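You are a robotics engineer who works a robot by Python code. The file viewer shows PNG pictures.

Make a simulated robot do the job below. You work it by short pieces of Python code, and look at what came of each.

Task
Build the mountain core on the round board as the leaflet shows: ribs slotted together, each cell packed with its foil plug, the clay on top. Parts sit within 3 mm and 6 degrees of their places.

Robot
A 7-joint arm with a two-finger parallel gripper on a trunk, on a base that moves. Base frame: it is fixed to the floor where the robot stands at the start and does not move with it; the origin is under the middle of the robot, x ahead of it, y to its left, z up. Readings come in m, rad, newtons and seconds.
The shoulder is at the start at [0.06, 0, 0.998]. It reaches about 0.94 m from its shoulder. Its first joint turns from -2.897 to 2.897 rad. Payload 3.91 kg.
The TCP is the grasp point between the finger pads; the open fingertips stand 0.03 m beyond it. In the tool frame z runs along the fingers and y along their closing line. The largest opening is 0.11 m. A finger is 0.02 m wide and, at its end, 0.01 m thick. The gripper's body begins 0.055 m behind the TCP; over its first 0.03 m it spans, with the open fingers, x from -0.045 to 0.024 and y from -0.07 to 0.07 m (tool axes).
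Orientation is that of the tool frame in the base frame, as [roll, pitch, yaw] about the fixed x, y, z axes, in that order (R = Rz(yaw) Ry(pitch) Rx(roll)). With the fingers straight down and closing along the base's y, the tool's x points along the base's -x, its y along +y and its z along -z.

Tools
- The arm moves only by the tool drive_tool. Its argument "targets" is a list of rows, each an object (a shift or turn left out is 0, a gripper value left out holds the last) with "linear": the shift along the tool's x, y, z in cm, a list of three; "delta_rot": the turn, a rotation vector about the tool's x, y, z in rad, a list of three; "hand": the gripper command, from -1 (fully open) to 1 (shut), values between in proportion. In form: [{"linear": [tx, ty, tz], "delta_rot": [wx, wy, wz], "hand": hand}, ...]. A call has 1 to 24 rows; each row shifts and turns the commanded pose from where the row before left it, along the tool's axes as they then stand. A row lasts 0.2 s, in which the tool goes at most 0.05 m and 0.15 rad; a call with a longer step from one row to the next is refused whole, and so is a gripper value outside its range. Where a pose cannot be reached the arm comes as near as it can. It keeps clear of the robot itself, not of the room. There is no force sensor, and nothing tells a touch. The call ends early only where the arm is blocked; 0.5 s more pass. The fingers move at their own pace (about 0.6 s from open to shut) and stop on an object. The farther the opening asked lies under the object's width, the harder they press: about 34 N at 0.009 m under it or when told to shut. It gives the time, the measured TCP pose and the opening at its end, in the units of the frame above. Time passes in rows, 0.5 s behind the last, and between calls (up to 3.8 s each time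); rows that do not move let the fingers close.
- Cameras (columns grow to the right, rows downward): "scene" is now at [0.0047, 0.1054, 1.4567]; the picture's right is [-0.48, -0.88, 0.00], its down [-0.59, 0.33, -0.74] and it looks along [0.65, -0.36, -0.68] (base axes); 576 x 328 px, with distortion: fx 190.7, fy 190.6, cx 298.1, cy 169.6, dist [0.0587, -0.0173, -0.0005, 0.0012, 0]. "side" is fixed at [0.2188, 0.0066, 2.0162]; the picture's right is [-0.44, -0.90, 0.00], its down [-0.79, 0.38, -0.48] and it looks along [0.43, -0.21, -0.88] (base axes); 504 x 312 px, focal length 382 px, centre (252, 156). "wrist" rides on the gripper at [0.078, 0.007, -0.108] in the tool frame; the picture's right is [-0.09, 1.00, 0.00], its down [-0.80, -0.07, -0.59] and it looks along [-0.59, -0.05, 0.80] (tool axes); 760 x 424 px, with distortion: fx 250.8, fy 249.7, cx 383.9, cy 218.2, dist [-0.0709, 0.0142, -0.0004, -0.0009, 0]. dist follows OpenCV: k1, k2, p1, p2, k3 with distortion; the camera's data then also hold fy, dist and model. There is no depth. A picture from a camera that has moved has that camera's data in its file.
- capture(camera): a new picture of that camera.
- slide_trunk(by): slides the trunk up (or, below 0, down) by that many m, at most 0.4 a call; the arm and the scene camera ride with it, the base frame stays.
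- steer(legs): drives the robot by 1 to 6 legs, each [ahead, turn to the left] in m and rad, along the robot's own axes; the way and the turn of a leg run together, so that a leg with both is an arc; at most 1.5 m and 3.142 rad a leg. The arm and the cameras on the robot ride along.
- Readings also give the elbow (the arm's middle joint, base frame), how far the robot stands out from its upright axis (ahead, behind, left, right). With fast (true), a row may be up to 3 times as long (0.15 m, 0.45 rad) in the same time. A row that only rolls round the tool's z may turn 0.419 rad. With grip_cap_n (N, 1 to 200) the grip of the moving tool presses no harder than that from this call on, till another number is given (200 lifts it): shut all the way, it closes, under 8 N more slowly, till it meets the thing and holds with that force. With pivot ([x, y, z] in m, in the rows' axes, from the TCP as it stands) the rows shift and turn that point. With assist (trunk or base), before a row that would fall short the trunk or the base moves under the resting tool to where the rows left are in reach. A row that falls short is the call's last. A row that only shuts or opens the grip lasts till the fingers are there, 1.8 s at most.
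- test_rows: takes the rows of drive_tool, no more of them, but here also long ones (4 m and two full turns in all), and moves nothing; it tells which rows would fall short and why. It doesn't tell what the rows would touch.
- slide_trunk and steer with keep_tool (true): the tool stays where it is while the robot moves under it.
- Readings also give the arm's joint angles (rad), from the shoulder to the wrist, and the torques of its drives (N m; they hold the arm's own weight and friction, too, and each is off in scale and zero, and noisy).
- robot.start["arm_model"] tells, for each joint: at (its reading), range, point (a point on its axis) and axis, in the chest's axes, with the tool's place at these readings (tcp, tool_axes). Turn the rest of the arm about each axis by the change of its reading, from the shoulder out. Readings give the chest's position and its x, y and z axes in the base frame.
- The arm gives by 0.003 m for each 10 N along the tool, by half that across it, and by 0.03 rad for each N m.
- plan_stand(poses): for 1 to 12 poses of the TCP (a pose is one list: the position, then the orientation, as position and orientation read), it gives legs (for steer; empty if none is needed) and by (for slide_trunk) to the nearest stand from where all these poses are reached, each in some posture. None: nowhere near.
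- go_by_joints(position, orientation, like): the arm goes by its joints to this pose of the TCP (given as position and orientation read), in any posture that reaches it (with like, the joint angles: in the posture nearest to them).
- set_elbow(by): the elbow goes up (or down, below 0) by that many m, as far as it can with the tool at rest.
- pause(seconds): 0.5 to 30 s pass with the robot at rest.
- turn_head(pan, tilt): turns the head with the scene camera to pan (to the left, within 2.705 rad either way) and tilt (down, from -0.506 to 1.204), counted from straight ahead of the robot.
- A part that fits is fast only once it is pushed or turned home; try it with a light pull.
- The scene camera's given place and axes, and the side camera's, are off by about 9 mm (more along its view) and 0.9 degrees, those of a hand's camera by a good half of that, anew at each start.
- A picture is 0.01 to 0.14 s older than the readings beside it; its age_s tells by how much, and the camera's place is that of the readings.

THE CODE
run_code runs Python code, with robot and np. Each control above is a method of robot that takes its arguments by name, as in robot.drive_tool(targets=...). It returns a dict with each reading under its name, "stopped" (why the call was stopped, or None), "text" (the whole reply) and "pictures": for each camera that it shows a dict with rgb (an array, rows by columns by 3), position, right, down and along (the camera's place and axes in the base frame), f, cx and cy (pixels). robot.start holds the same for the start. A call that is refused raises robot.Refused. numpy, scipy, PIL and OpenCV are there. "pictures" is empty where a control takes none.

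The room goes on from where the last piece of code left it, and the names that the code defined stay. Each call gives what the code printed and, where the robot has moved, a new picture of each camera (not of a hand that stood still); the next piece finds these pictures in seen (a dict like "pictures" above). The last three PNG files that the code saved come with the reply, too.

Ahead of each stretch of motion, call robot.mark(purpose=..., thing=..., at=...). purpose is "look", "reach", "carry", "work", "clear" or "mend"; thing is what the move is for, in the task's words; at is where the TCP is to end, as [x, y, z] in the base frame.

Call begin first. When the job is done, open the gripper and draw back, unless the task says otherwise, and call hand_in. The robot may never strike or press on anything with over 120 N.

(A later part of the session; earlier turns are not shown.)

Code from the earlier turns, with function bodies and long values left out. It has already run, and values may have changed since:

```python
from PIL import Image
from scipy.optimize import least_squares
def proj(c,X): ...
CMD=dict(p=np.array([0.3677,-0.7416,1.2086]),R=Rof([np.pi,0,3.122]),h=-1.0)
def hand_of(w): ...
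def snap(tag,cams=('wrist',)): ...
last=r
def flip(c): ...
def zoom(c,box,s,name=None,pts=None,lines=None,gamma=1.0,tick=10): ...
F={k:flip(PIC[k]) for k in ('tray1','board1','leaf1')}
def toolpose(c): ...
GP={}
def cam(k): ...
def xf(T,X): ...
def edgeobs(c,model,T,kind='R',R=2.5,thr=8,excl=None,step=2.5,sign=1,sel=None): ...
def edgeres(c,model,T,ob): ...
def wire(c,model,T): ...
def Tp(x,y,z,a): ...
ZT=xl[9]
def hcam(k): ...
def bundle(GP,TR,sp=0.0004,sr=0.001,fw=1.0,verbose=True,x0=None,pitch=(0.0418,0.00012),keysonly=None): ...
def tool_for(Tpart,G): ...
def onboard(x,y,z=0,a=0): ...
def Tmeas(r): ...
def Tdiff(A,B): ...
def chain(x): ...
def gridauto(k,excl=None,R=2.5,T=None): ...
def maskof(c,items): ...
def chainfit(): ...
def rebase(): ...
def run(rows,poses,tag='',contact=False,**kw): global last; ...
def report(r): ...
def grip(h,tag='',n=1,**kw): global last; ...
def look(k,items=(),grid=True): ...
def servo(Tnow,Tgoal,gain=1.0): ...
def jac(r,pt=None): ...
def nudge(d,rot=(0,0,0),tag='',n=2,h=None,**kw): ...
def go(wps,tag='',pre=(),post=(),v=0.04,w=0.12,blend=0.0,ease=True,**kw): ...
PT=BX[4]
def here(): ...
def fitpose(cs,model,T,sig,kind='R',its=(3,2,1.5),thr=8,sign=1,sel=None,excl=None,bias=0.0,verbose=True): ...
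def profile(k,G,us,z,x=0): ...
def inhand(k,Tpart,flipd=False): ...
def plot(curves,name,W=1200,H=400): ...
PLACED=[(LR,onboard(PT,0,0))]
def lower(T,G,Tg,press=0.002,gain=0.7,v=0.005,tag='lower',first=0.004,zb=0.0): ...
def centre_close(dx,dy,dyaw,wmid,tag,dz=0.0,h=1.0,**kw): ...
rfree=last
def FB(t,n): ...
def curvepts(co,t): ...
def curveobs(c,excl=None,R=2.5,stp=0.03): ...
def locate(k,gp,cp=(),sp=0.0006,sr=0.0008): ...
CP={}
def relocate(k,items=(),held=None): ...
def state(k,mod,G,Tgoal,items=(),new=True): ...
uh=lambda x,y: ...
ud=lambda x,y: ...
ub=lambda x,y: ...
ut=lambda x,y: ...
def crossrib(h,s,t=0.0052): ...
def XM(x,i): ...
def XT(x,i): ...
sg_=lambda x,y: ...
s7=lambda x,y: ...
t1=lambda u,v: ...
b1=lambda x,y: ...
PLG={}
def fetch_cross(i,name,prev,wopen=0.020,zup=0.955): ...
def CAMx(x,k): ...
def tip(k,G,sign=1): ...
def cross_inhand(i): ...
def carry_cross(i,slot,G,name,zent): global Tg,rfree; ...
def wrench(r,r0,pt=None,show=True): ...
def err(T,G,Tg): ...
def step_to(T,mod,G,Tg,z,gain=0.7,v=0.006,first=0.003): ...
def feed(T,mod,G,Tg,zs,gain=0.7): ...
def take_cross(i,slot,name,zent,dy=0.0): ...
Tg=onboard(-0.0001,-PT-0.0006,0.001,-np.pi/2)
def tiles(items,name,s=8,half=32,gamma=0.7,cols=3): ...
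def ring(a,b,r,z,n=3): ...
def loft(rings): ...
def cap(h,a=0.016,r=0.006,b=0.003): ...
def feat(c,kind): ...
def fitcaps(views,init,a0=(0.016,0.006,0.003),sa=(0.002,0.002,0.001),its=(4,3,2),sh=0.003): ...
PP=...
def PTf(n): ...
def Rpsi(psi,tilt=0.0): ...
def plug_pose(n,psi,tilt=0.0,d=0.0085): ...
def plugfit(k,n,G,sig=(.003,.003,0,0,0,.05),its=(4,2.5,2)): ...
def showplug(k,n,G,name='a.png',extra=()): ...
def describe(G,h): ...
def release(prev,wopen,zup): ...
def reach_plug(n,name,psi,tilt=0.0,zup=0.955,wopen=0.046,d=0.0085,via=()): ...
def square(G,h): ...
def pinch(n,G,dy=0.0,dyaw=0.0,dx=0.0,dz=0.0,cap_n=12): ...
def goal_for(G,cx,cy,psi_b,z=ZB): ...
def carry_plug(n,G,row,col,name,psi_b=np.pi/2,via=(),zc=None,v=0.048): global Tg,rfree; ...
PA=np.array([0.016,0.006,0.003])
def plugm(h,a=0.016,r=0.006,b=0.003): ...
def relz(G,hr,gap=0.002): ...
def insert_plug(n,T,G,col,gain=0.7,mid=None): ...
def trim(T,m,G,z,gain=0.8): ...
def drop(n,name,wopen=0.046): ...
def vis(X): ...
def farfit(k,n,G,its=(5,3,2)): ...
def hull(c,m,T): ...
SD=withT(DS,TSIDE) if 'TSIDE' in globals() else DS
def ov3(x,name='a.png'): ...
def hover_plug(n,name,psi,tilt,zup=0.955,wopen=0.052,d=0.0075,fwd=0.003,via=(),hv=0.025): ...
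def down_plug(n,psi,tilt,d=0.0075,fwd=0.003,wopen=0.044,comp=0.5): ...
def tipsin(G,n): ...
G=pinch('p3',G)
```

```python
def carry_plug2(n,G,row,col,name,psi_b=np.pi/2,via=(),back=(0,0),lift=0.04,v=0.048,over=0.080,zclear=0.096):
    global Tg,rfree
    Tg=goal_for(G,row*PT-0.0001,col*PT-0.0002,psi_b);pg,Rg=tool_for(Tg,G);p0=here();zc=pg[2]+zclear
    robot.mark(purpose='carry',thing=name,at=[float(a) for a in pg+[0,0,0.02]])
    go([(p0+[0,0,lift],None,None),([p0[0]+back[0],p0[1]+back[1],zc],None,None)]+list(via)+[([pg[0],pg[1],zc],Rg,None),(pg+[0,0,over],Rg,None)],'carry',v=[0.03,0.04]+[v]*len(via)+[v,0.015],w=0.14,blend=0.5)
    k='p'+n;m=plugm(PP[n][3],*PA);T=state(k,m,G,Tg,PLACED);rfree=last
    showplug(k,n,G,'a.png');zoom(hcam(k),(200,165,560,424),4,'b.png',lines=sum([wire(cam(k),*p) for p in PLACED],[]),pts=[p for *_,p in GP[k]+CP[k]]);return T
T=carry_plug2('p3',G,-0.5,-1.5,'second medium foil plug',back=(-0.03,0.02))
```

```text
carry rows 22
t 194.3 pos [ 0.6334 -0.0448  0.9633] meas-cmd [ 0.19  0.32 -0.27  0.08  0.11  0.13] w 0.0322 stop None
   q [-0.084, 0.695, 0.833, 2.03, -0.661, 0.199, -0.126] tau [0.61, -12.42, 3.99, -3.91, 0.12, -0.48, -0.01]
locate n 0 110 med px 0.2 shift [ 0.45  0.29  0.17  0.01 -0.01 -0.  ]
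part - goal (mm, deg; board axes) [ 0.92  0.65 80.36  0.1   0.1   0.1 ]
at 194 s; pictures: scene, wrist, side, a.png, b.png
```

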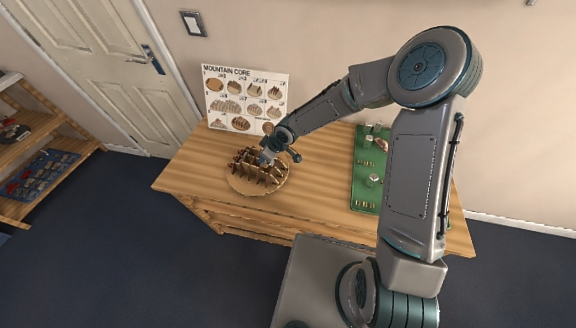

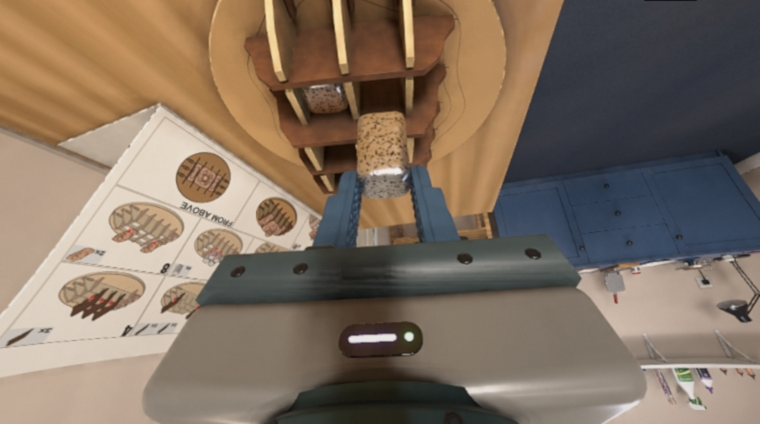

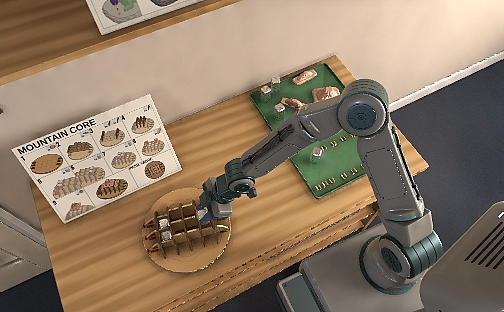

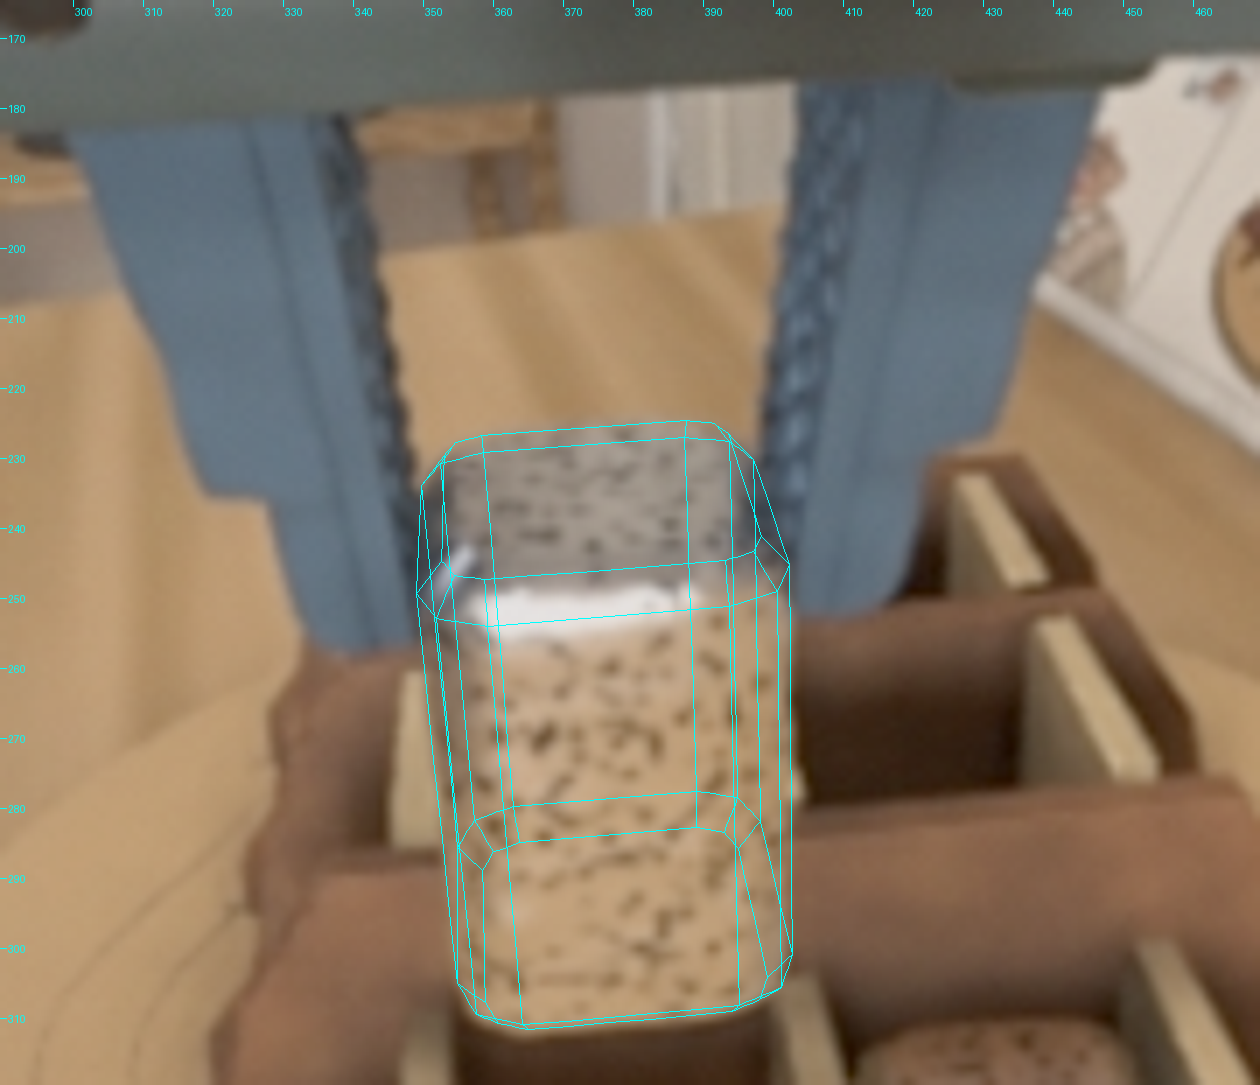

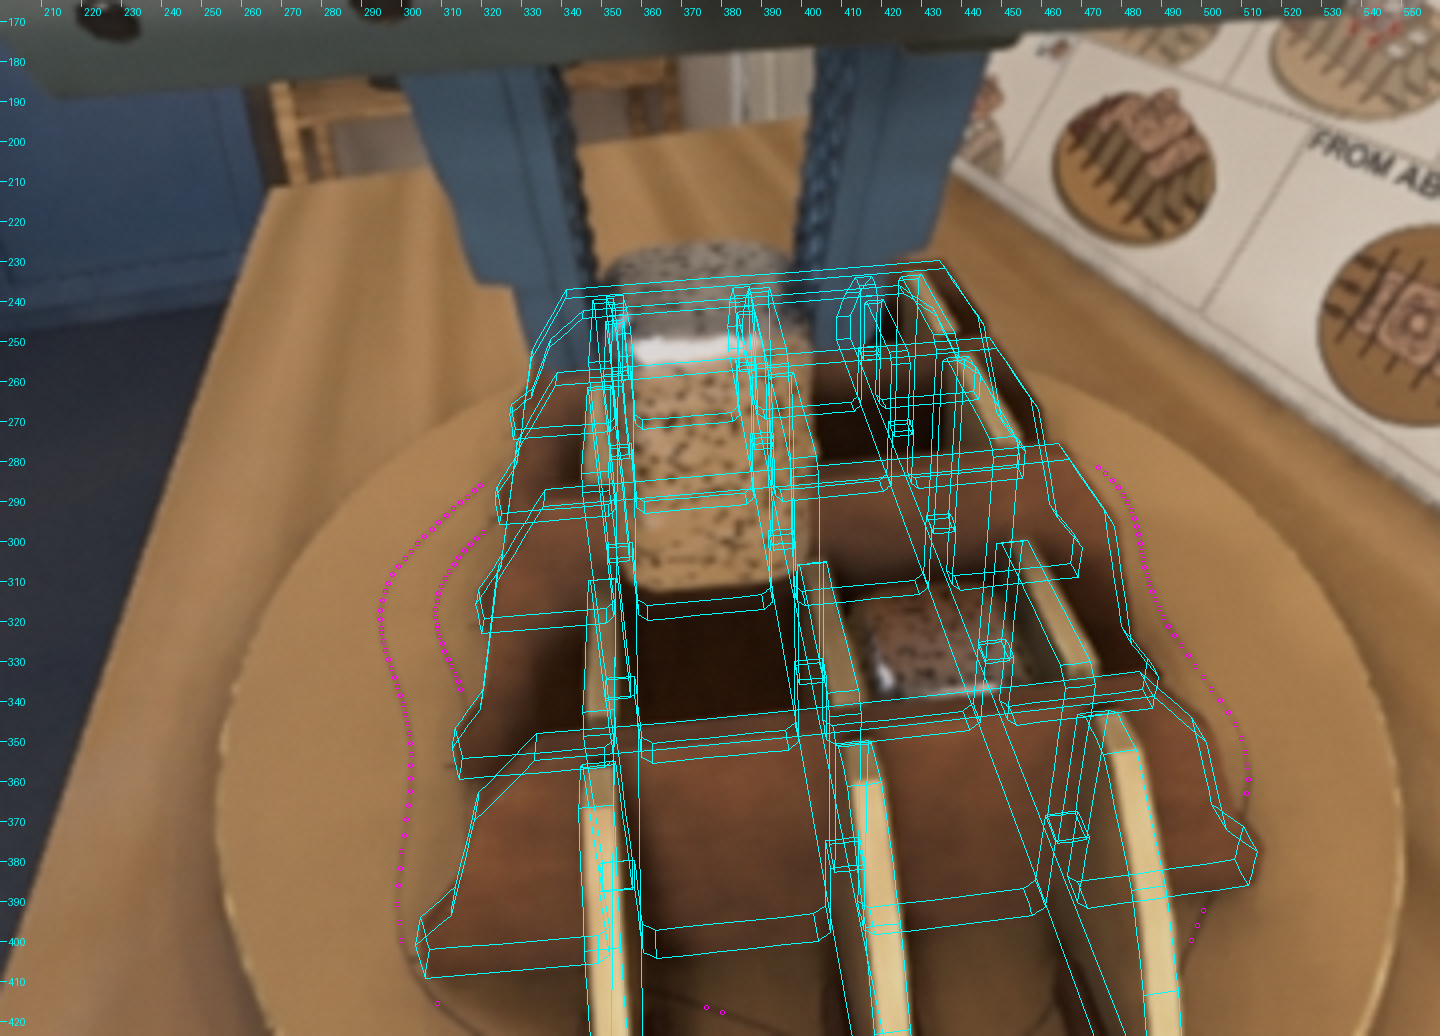

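```python
G[:3,3]+=[0.0003,0,0.0002]
T=insert_plug('p3',T,G,-1.5,gain=0.5,mid=0.058)
```

```text
release height 0.02246599622751267
down rows 3
t 195.3 pos [ 0.6332 -0.0451  0.9424] meas-cmd [ 0.68 -0.25  0.35  0.13  0.13  0.12] w 0.0322 stop None
   q [-0.138, 0.716, 0.756, 2.037, -0.681, 0.14, -0.112] tau [0.66, -13.18, 3.7, -3.56, 0.07, -0.5, 0.0]
locate n 0 107 med px 0.17 shift [-0.21  0.13 -0.32  0.03  0.01 -0.  ]
part - goal (mm, deg; board axes) [-0.07  0.04 58.14  0.13  0.11  0.05]
force on tool (board axes) [ 0.25  1.06 -1.14 -0.11  0.08  0.03]
down rows 4
t 196.6 pos [ 0.6344 -0.0453  0.9064] meas-cmd [ 1.93 -0.34  0.4  -0.2   0.07  0.12] w 0.0322 stop None
   q [-0.232, 0.757, 0.632, 2.032, -0.7, 0.058, -0.099] tau [-0.04, -14.15, 3.4, -3.06, 0.18, -0.61, 0.07]
locate n 0 81 med px 0.16 shift [-0.16  0.02 -0.24  0.01  0.    0.01]
part - goal (mm, deg; board axes) [ 1.37 -0.23 22.39 -0.29 -0.08  0.06]
force on tool (board axes) [ 1.31  1.98 -3.02 -0.21  0.11  0.1 ]
fit n [29] med 0.93 d mm [0.06 0.8  0.  ] deg [0. 0. 0.] sd [0.28 0.42 0.  ] [0. 0. 0.]
plug top in tool mm [ 0.8  0.8 21.3] face angle 0.0
at 197 s; pictures: scene, wrist, side, a.png
```

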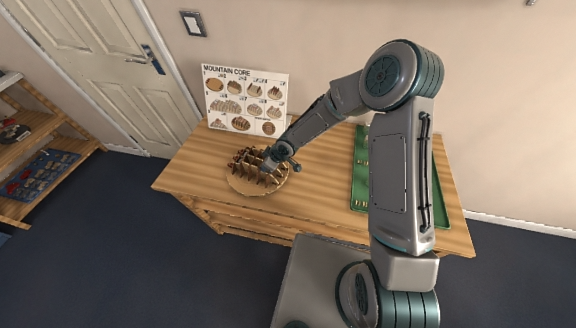

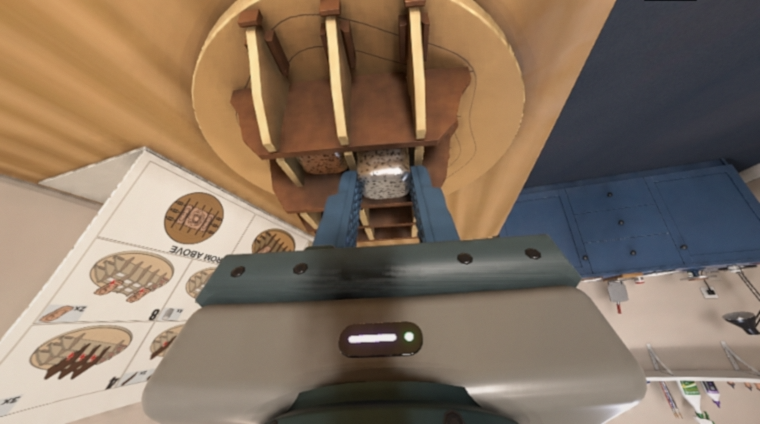

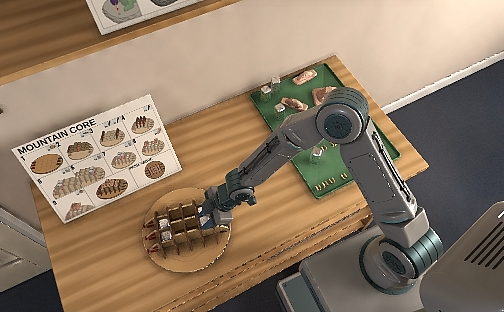

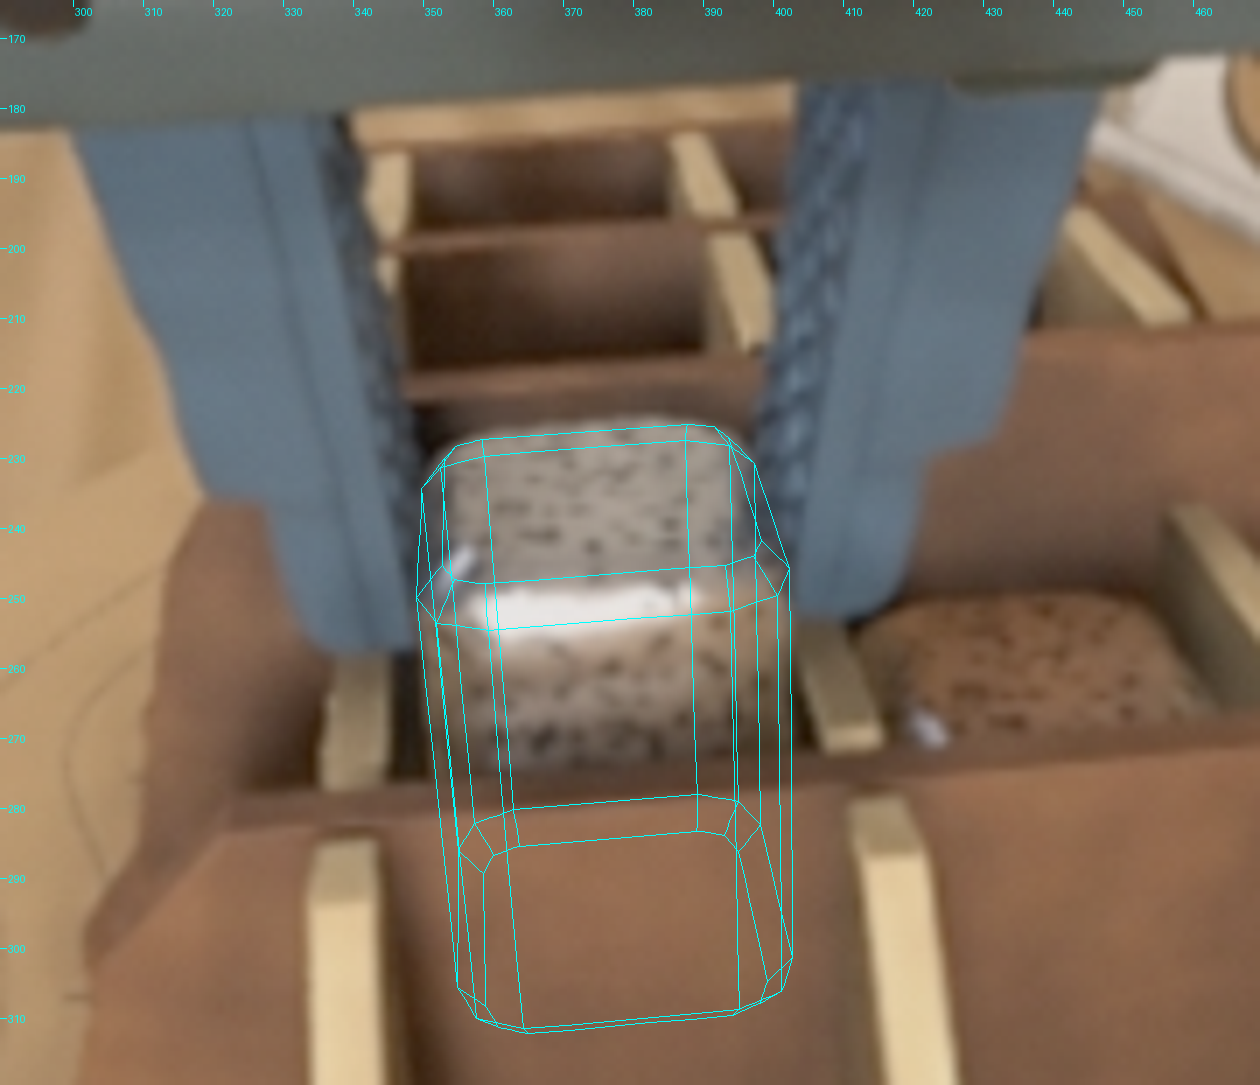

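```python
drop('p3','second medium foil plug')
for n in['p6','p4','p1','p2']: print(n,[a for a in vis(PLG[n]) if a[1]<0.45])
```

```text
t 197.2 pos [ 0.634  -0.045   0.9062] meas-cmd [ 1.64 -0.02  0.17 -0.19  0.05  0.13] w 0.0462 stop None
   q [-0.234, 0.757, 0.63, 2.032, -0.7, 0.056, -0.099] tau [0.41, -13.48, 3.51, -3.18, 0.02, -0.46, 0.02]
locate n 0 75 med px 0.15 shift [-0.26  0.04 -0.27  0.   -0.    0.01]
p6 [('tray1', 0.367, 296, 316), ('dX4', 0.279, 35, 147), ('gX4', 0.279, 33, 147), ('dX3', 0.25, 109, 155), ('gX3', 0.25, 110, 156)]
p4 []
p1 [('hC', 0.404, 575, 139), ('dC', 0.375, 607, 93), ('gC', 0.374, 607, 92), ('dB', 0.324, 610, 122), ('gB', 0.324, 610, 122), ('dp5', 0.261, 572, 142), ('gp5', 0.261, 579, 140)]
p2 [('hC', 0.392, 619, 169), ('dC', 0.361, 665, 124), ('gC', 0.36, 666, 123), ('dB', 0.306, 671, 164), ('gB', 0.306, 671, 165), ('dp5', 0.243, 635, 195), ('gp5', 0.243, 644, 194), ('hp3', 0.278, 50, 272), ('dp3', 0.272, 19, 237), ('gp3', 0.273, 18, 237)]
at 197 s; pictures: scene, wrist, side, a.png
```

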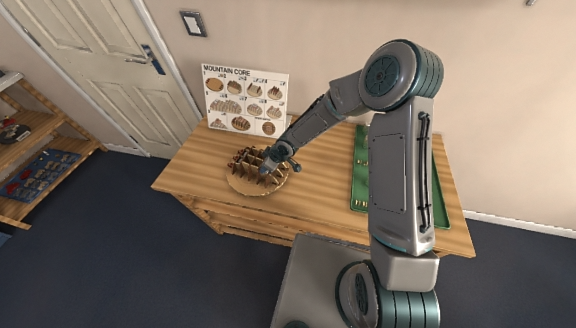

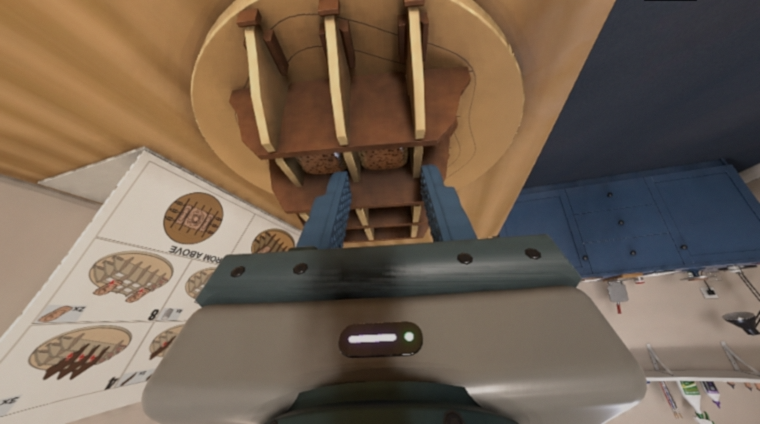

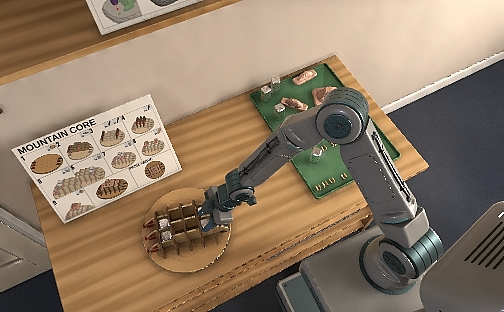

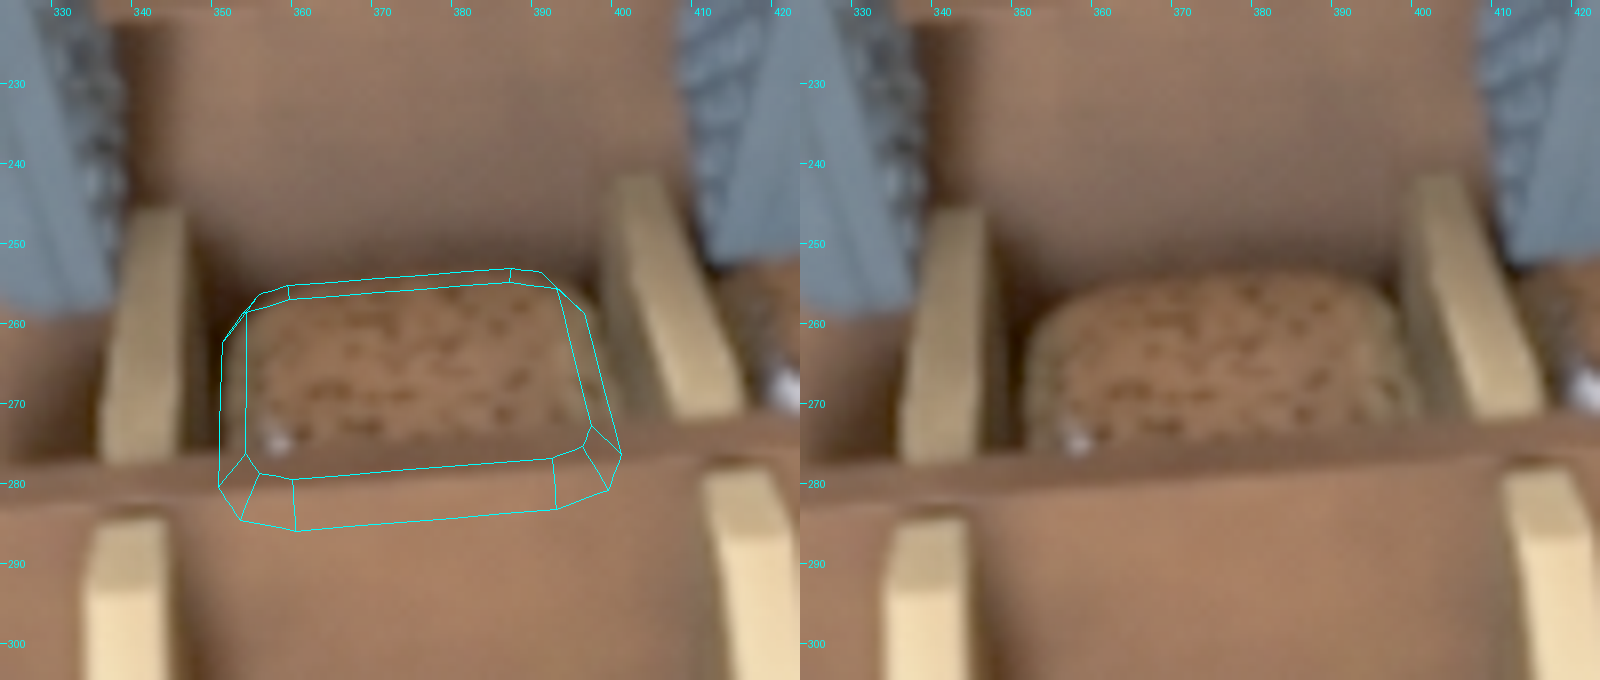

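```python
def ovn(x,ks,name='a.png',lines=True,cols=3,W=504):
    m=plugm(x[3],*PA);Tt=Tp(x[0],x[1],ZT,x[2]);ims=[]
    for k in ks:
        c=SD if k=='side' else cam(k);p=proj(c,xf(Tt,m[0]));ce=(p.min(0)+p.max(0))/2;hf=int((p.max(0)-p.min(0)).max()/2*1.2)+3;s=max(W//(2*hf),1);hf=W//(2*s)
        u,v=int(ce[0]),int(ce[1]);ims.append(zoom(c,(u-hf,v-hf,u+hf,v+hf),s,lines=wire(c,m,Tt) if lines else None,gamma=0.7))
    im=Image.new('RGB',(W*min(cols,len(ims)),W*((len(ims)+cols-1)//cols)))
    for i,a in enumerate(ims): im.paste(a,(W*(i%cols),W*(i//cols)))
    if name: im.save(name)
    return im
def stack(ims,name):
    im=Image.new('RGB',(max(a.width for a in ims),sum(a.height for a in ims)));y=0
    for a in ims: im.paste(a,(0,y));y+=a.height
    im.save(name)
x6=[0.7044,-0.4769,np.radians(45),0.065];x4=[0.9259,-0.451,0,0.065];x1=[1.0219,-0.4432,0,0.065];x2=[1.0463,-0.4984,0,0.065]
stack([ovn(x6,['tray1','dX3','side'],None,False),ovn(x4,['tray1','board1','side'],None,False)],'a.png')
stack([ovn(x1,['dB','gp5','side'],None,False),ovn(x2,['hp3','gp5','side'],None,False)],'b.png')
stack([ovn(x6,['tray1','dX3','side'],None),ovn(x4,['tray1','board1','side'],None),ovn(x2,['hp3','gp5','side'],None)],'c.png')
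```

```text
at 197 s; pictures: a.png, b.png, c.png
```

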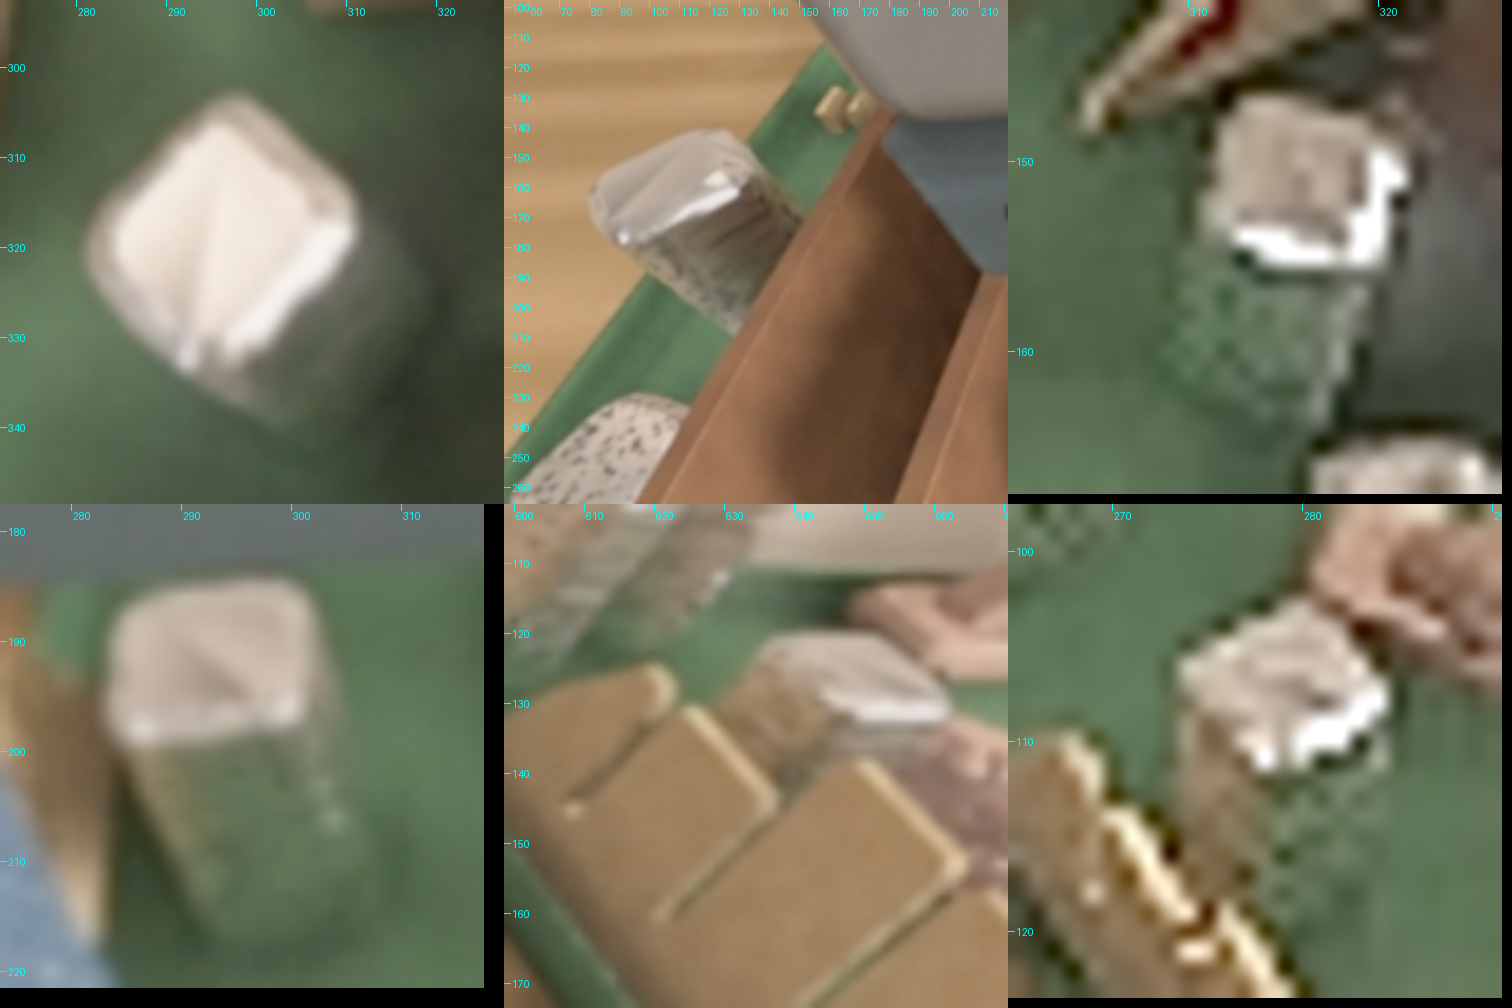

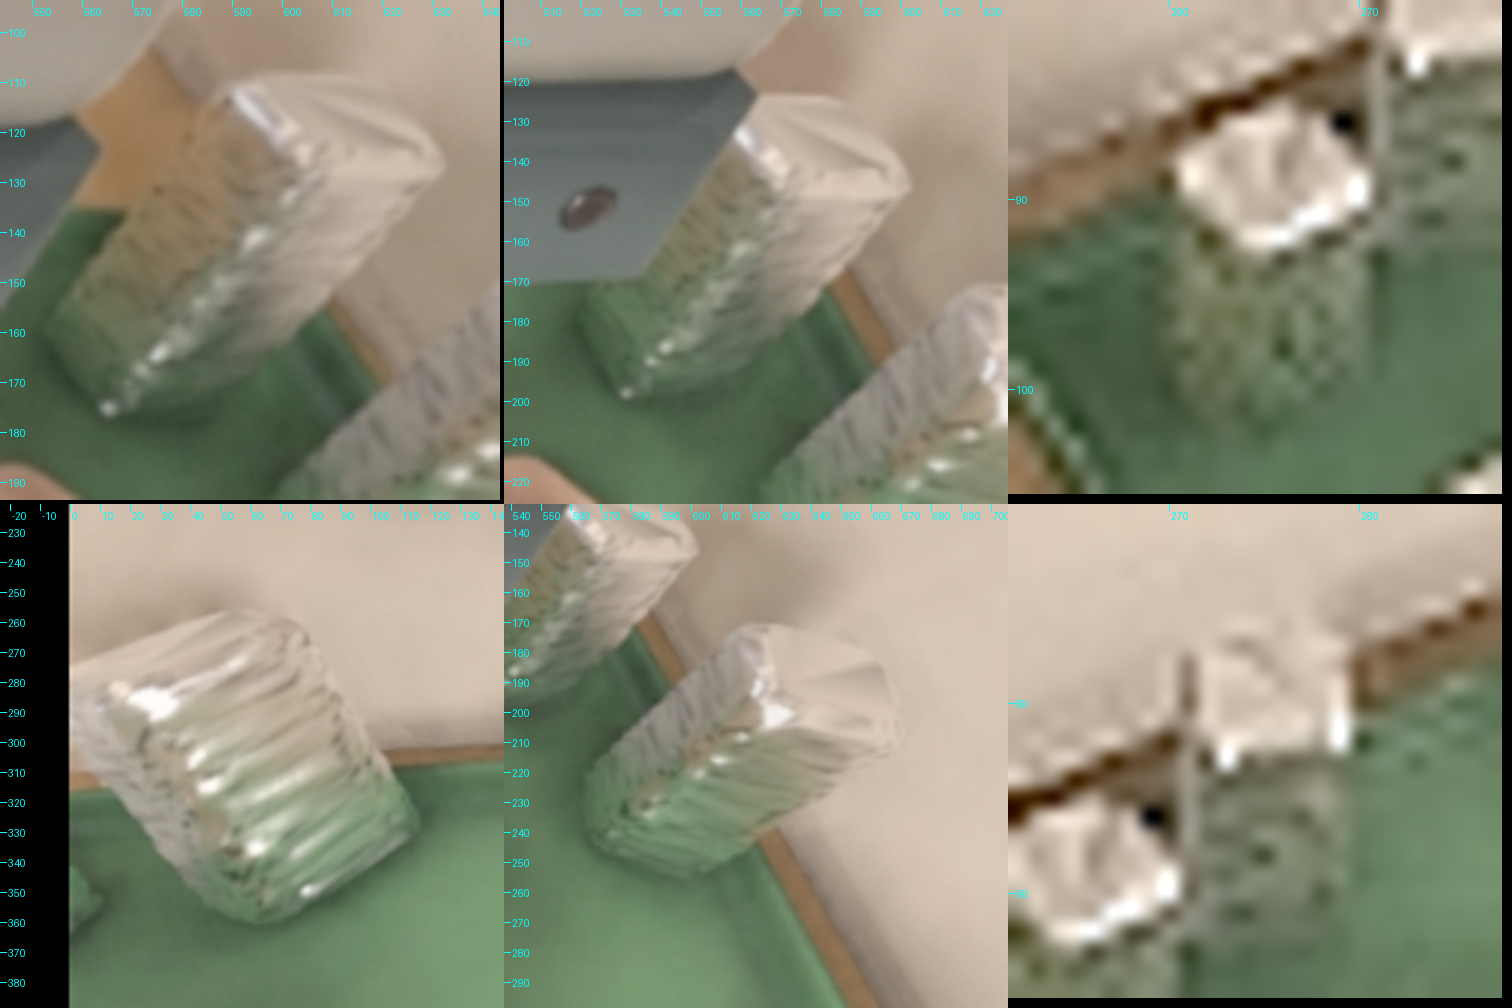

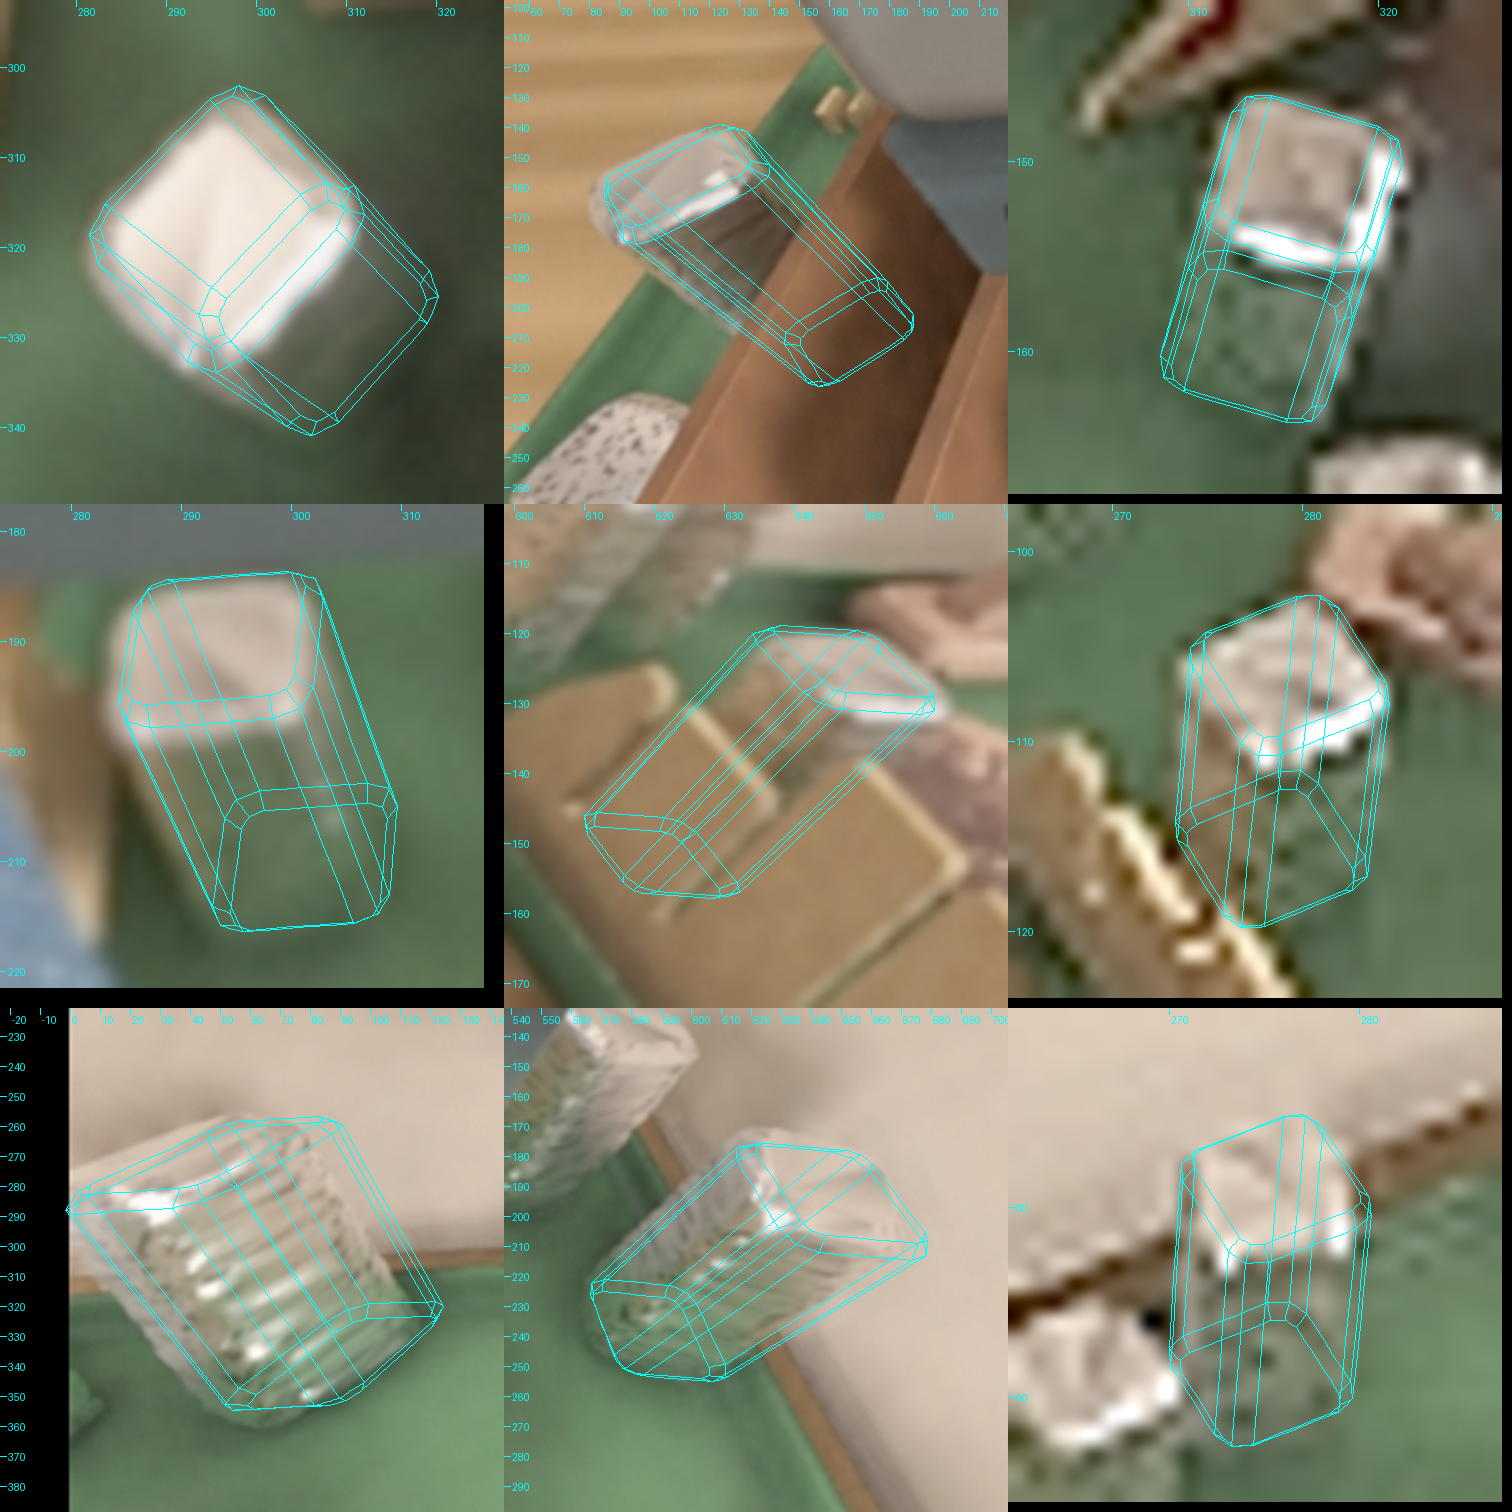

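```python
def fitfull(x0,ks,h=None,its=(5,3,2),kind='R',thr=5,sh=0.002):
    x=np.array(x0,float);sg=np.array([0.004,0.004,0.2,sh]);CC=[cam(k) for k in ks];x00=x.copy()
    for R in its:
        OB=[edgeobs(c,plugm(x[3],*PA),Tp(x[0],x[1],ZT,x[2]),kind=kind,R=R,thr=thr,step=1.5,sign=0) for c in CC]
        f=lambda x:np.concatenate([edgeres(c,plugm(x[3],*PA),Tp(x[0],x[1],ZT,x[2]),ob)/0.8 for c,ob in zip(CC,OB)]+[(x-x00)/sg])
        s=least_squares(f,x,x_scale=sg,loss='cauchy');x=s.x
    print(np.round(x,4),round(np.degrees(x[2]),1),[len(o) for o in OB],'med',round(np.median(abs(s.fun))*.8,2));return x
o,_=fitcaps({'p6':['tray1','dX4','gX4','dX3','gX3']},{'p6':[0.7035,-0.476,np.radians(45),0.065]},sa=(0.0002,0.0005,0.0005));x6=o['p6']
o,_=fitcaps({'p4':['tray1','board1']},{'p4':[0.9235,-0.450,np.radians(2),0.065]},sa=(0.0002,0.0005,0.0005));x4=o['p4']
x2=fitfull([1.044,-0.496,np.radians(-20),0.065],['hC','dC','dB','dp5','gp5','hp3'])
x1=fitfull([1.020,-0.442,np.radians(8),0.065],['hC','dC','dB','dp5','gp5'])
stack([ovn(x6,['tray1','dX3','dX4'],None),ovn(x4,['tray1','board1','side'],None)],'a.png')
stack([ovn(x1,['dB','gp5','side'],None),ovn(x2,['hp3','gp5','dB'],None)],'b.png')
```

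```text
a,r,b [0.016  0.0086 0.0031] med 0.6175494102973761
p6 [ 0.7008 -0.4785  0.7472  0.0684] deg 42.8 [42, 75, 78, 74, 80]
a,r,b [0.0162 0.0061 0.0035] med 0.25037636634626825
p4 [ 0.9218 -0.4496  0.1101  0.0666] deg 6.3 [11, 26]
[ 1.0428 -0.4969 -0.3434  0.0673] -19.7 [62, 91, 122, 143, 139, 131] med 0.58
[ 1.0183 -0.4421  0.1685  0.0671] 9.7 [44, 75, 72, 64, 63] med 0.58
at 197 s; pictures: a.png, b.png
```

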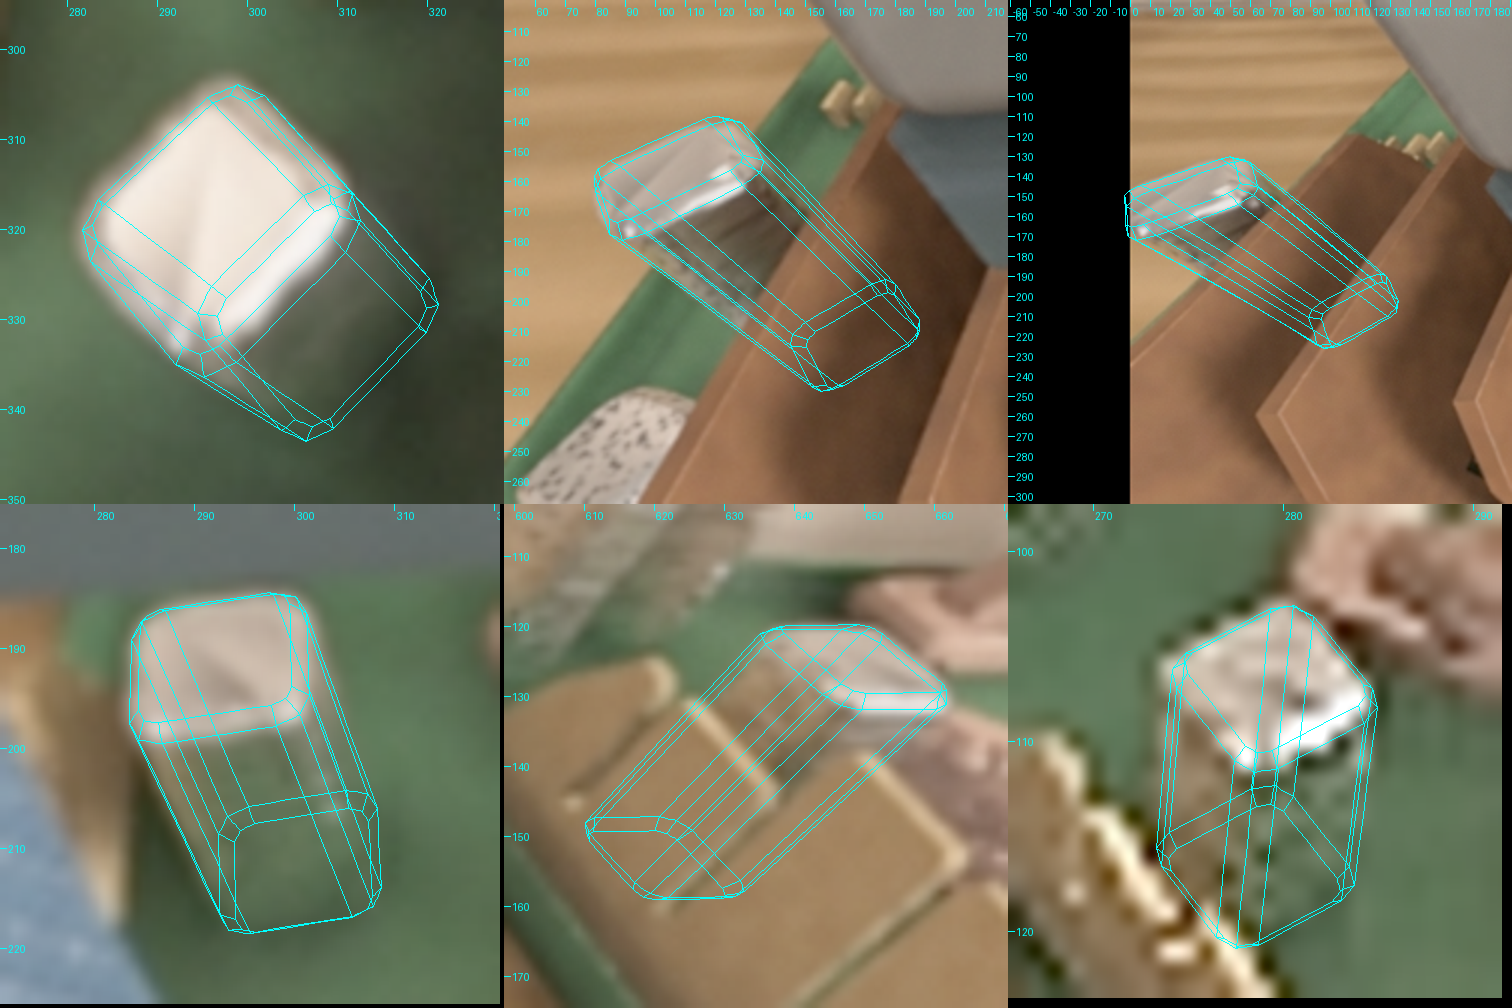

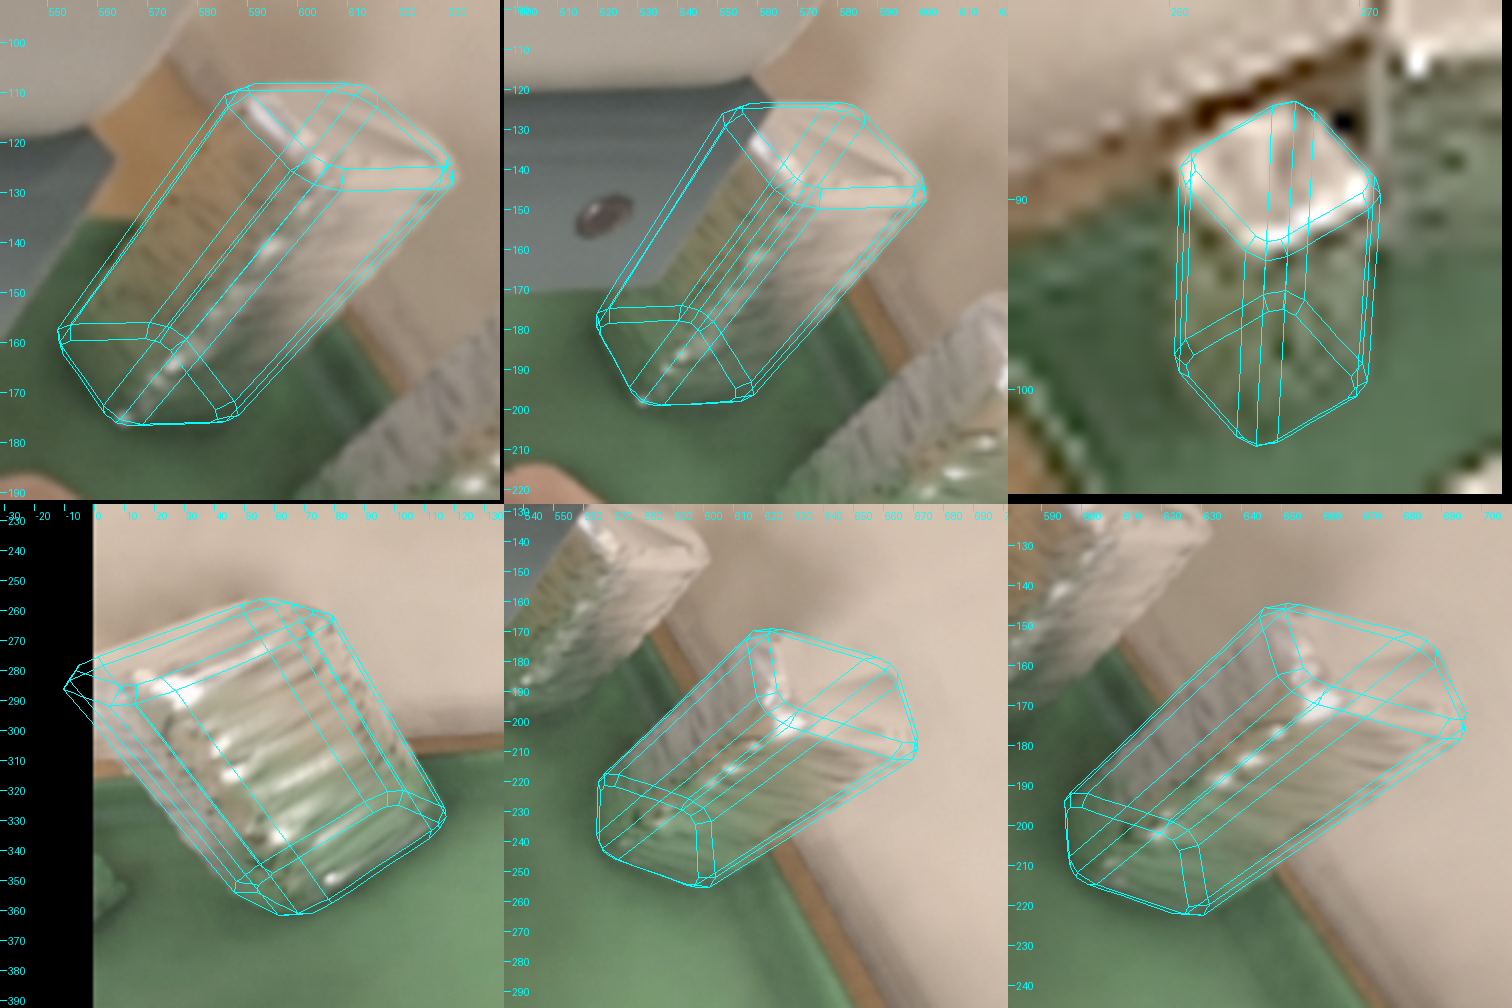

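```python
o,_=fitcaps({'p6':['tray1','dX4','gX4','dX3','gX3']},{'p6':[0.7015,-0.4775,np.radians(43),0.067]},sa=(0.0002,0.0005,0.0005),sh=0.0001);x6=o['p6']
for n,x in zip(['p6','p4','p1','p2'],[x6,x4,x1,x2]): PP[n]=np.r_[x[:3],0.067]
G=reach_plug('p6','first tall foil plug',PP['p6'][2],wopen=0.050)
```

```text
a,r,b [0.0162 0.0091 0.0029] med 0.5464557982436399
p6 [ 0.7007 -0.4786  0.7146  0.0682] deg 40.9 [38, 71, 72, 81, 80]
to p6 rows 14
t 200.5 pos [ 0.7005 -0.478   0.894 ] meas-cmd [ 0.04  0.38 -0.15  0.28 -0.16  0.05] w 0.0492 stop None
   q [0.538, 0.654, 0.585, 2.115, -0.675, 0.56, -0.195] tau [0.65, -12.98, 2.42, -2.98, -0.1, 0.01, -0.06]
fit n [62] med 0.61 d mm [1.44 1.   0.  ] deg [0.   0.   3.47] sd [0.1 0.1 0. ] [0.   0.   0.72]
plug top in tool mm [-0.5  0.9 21.6] face angle 3.4
at 201 s; pictures: scene, wrist, side, a.png
```

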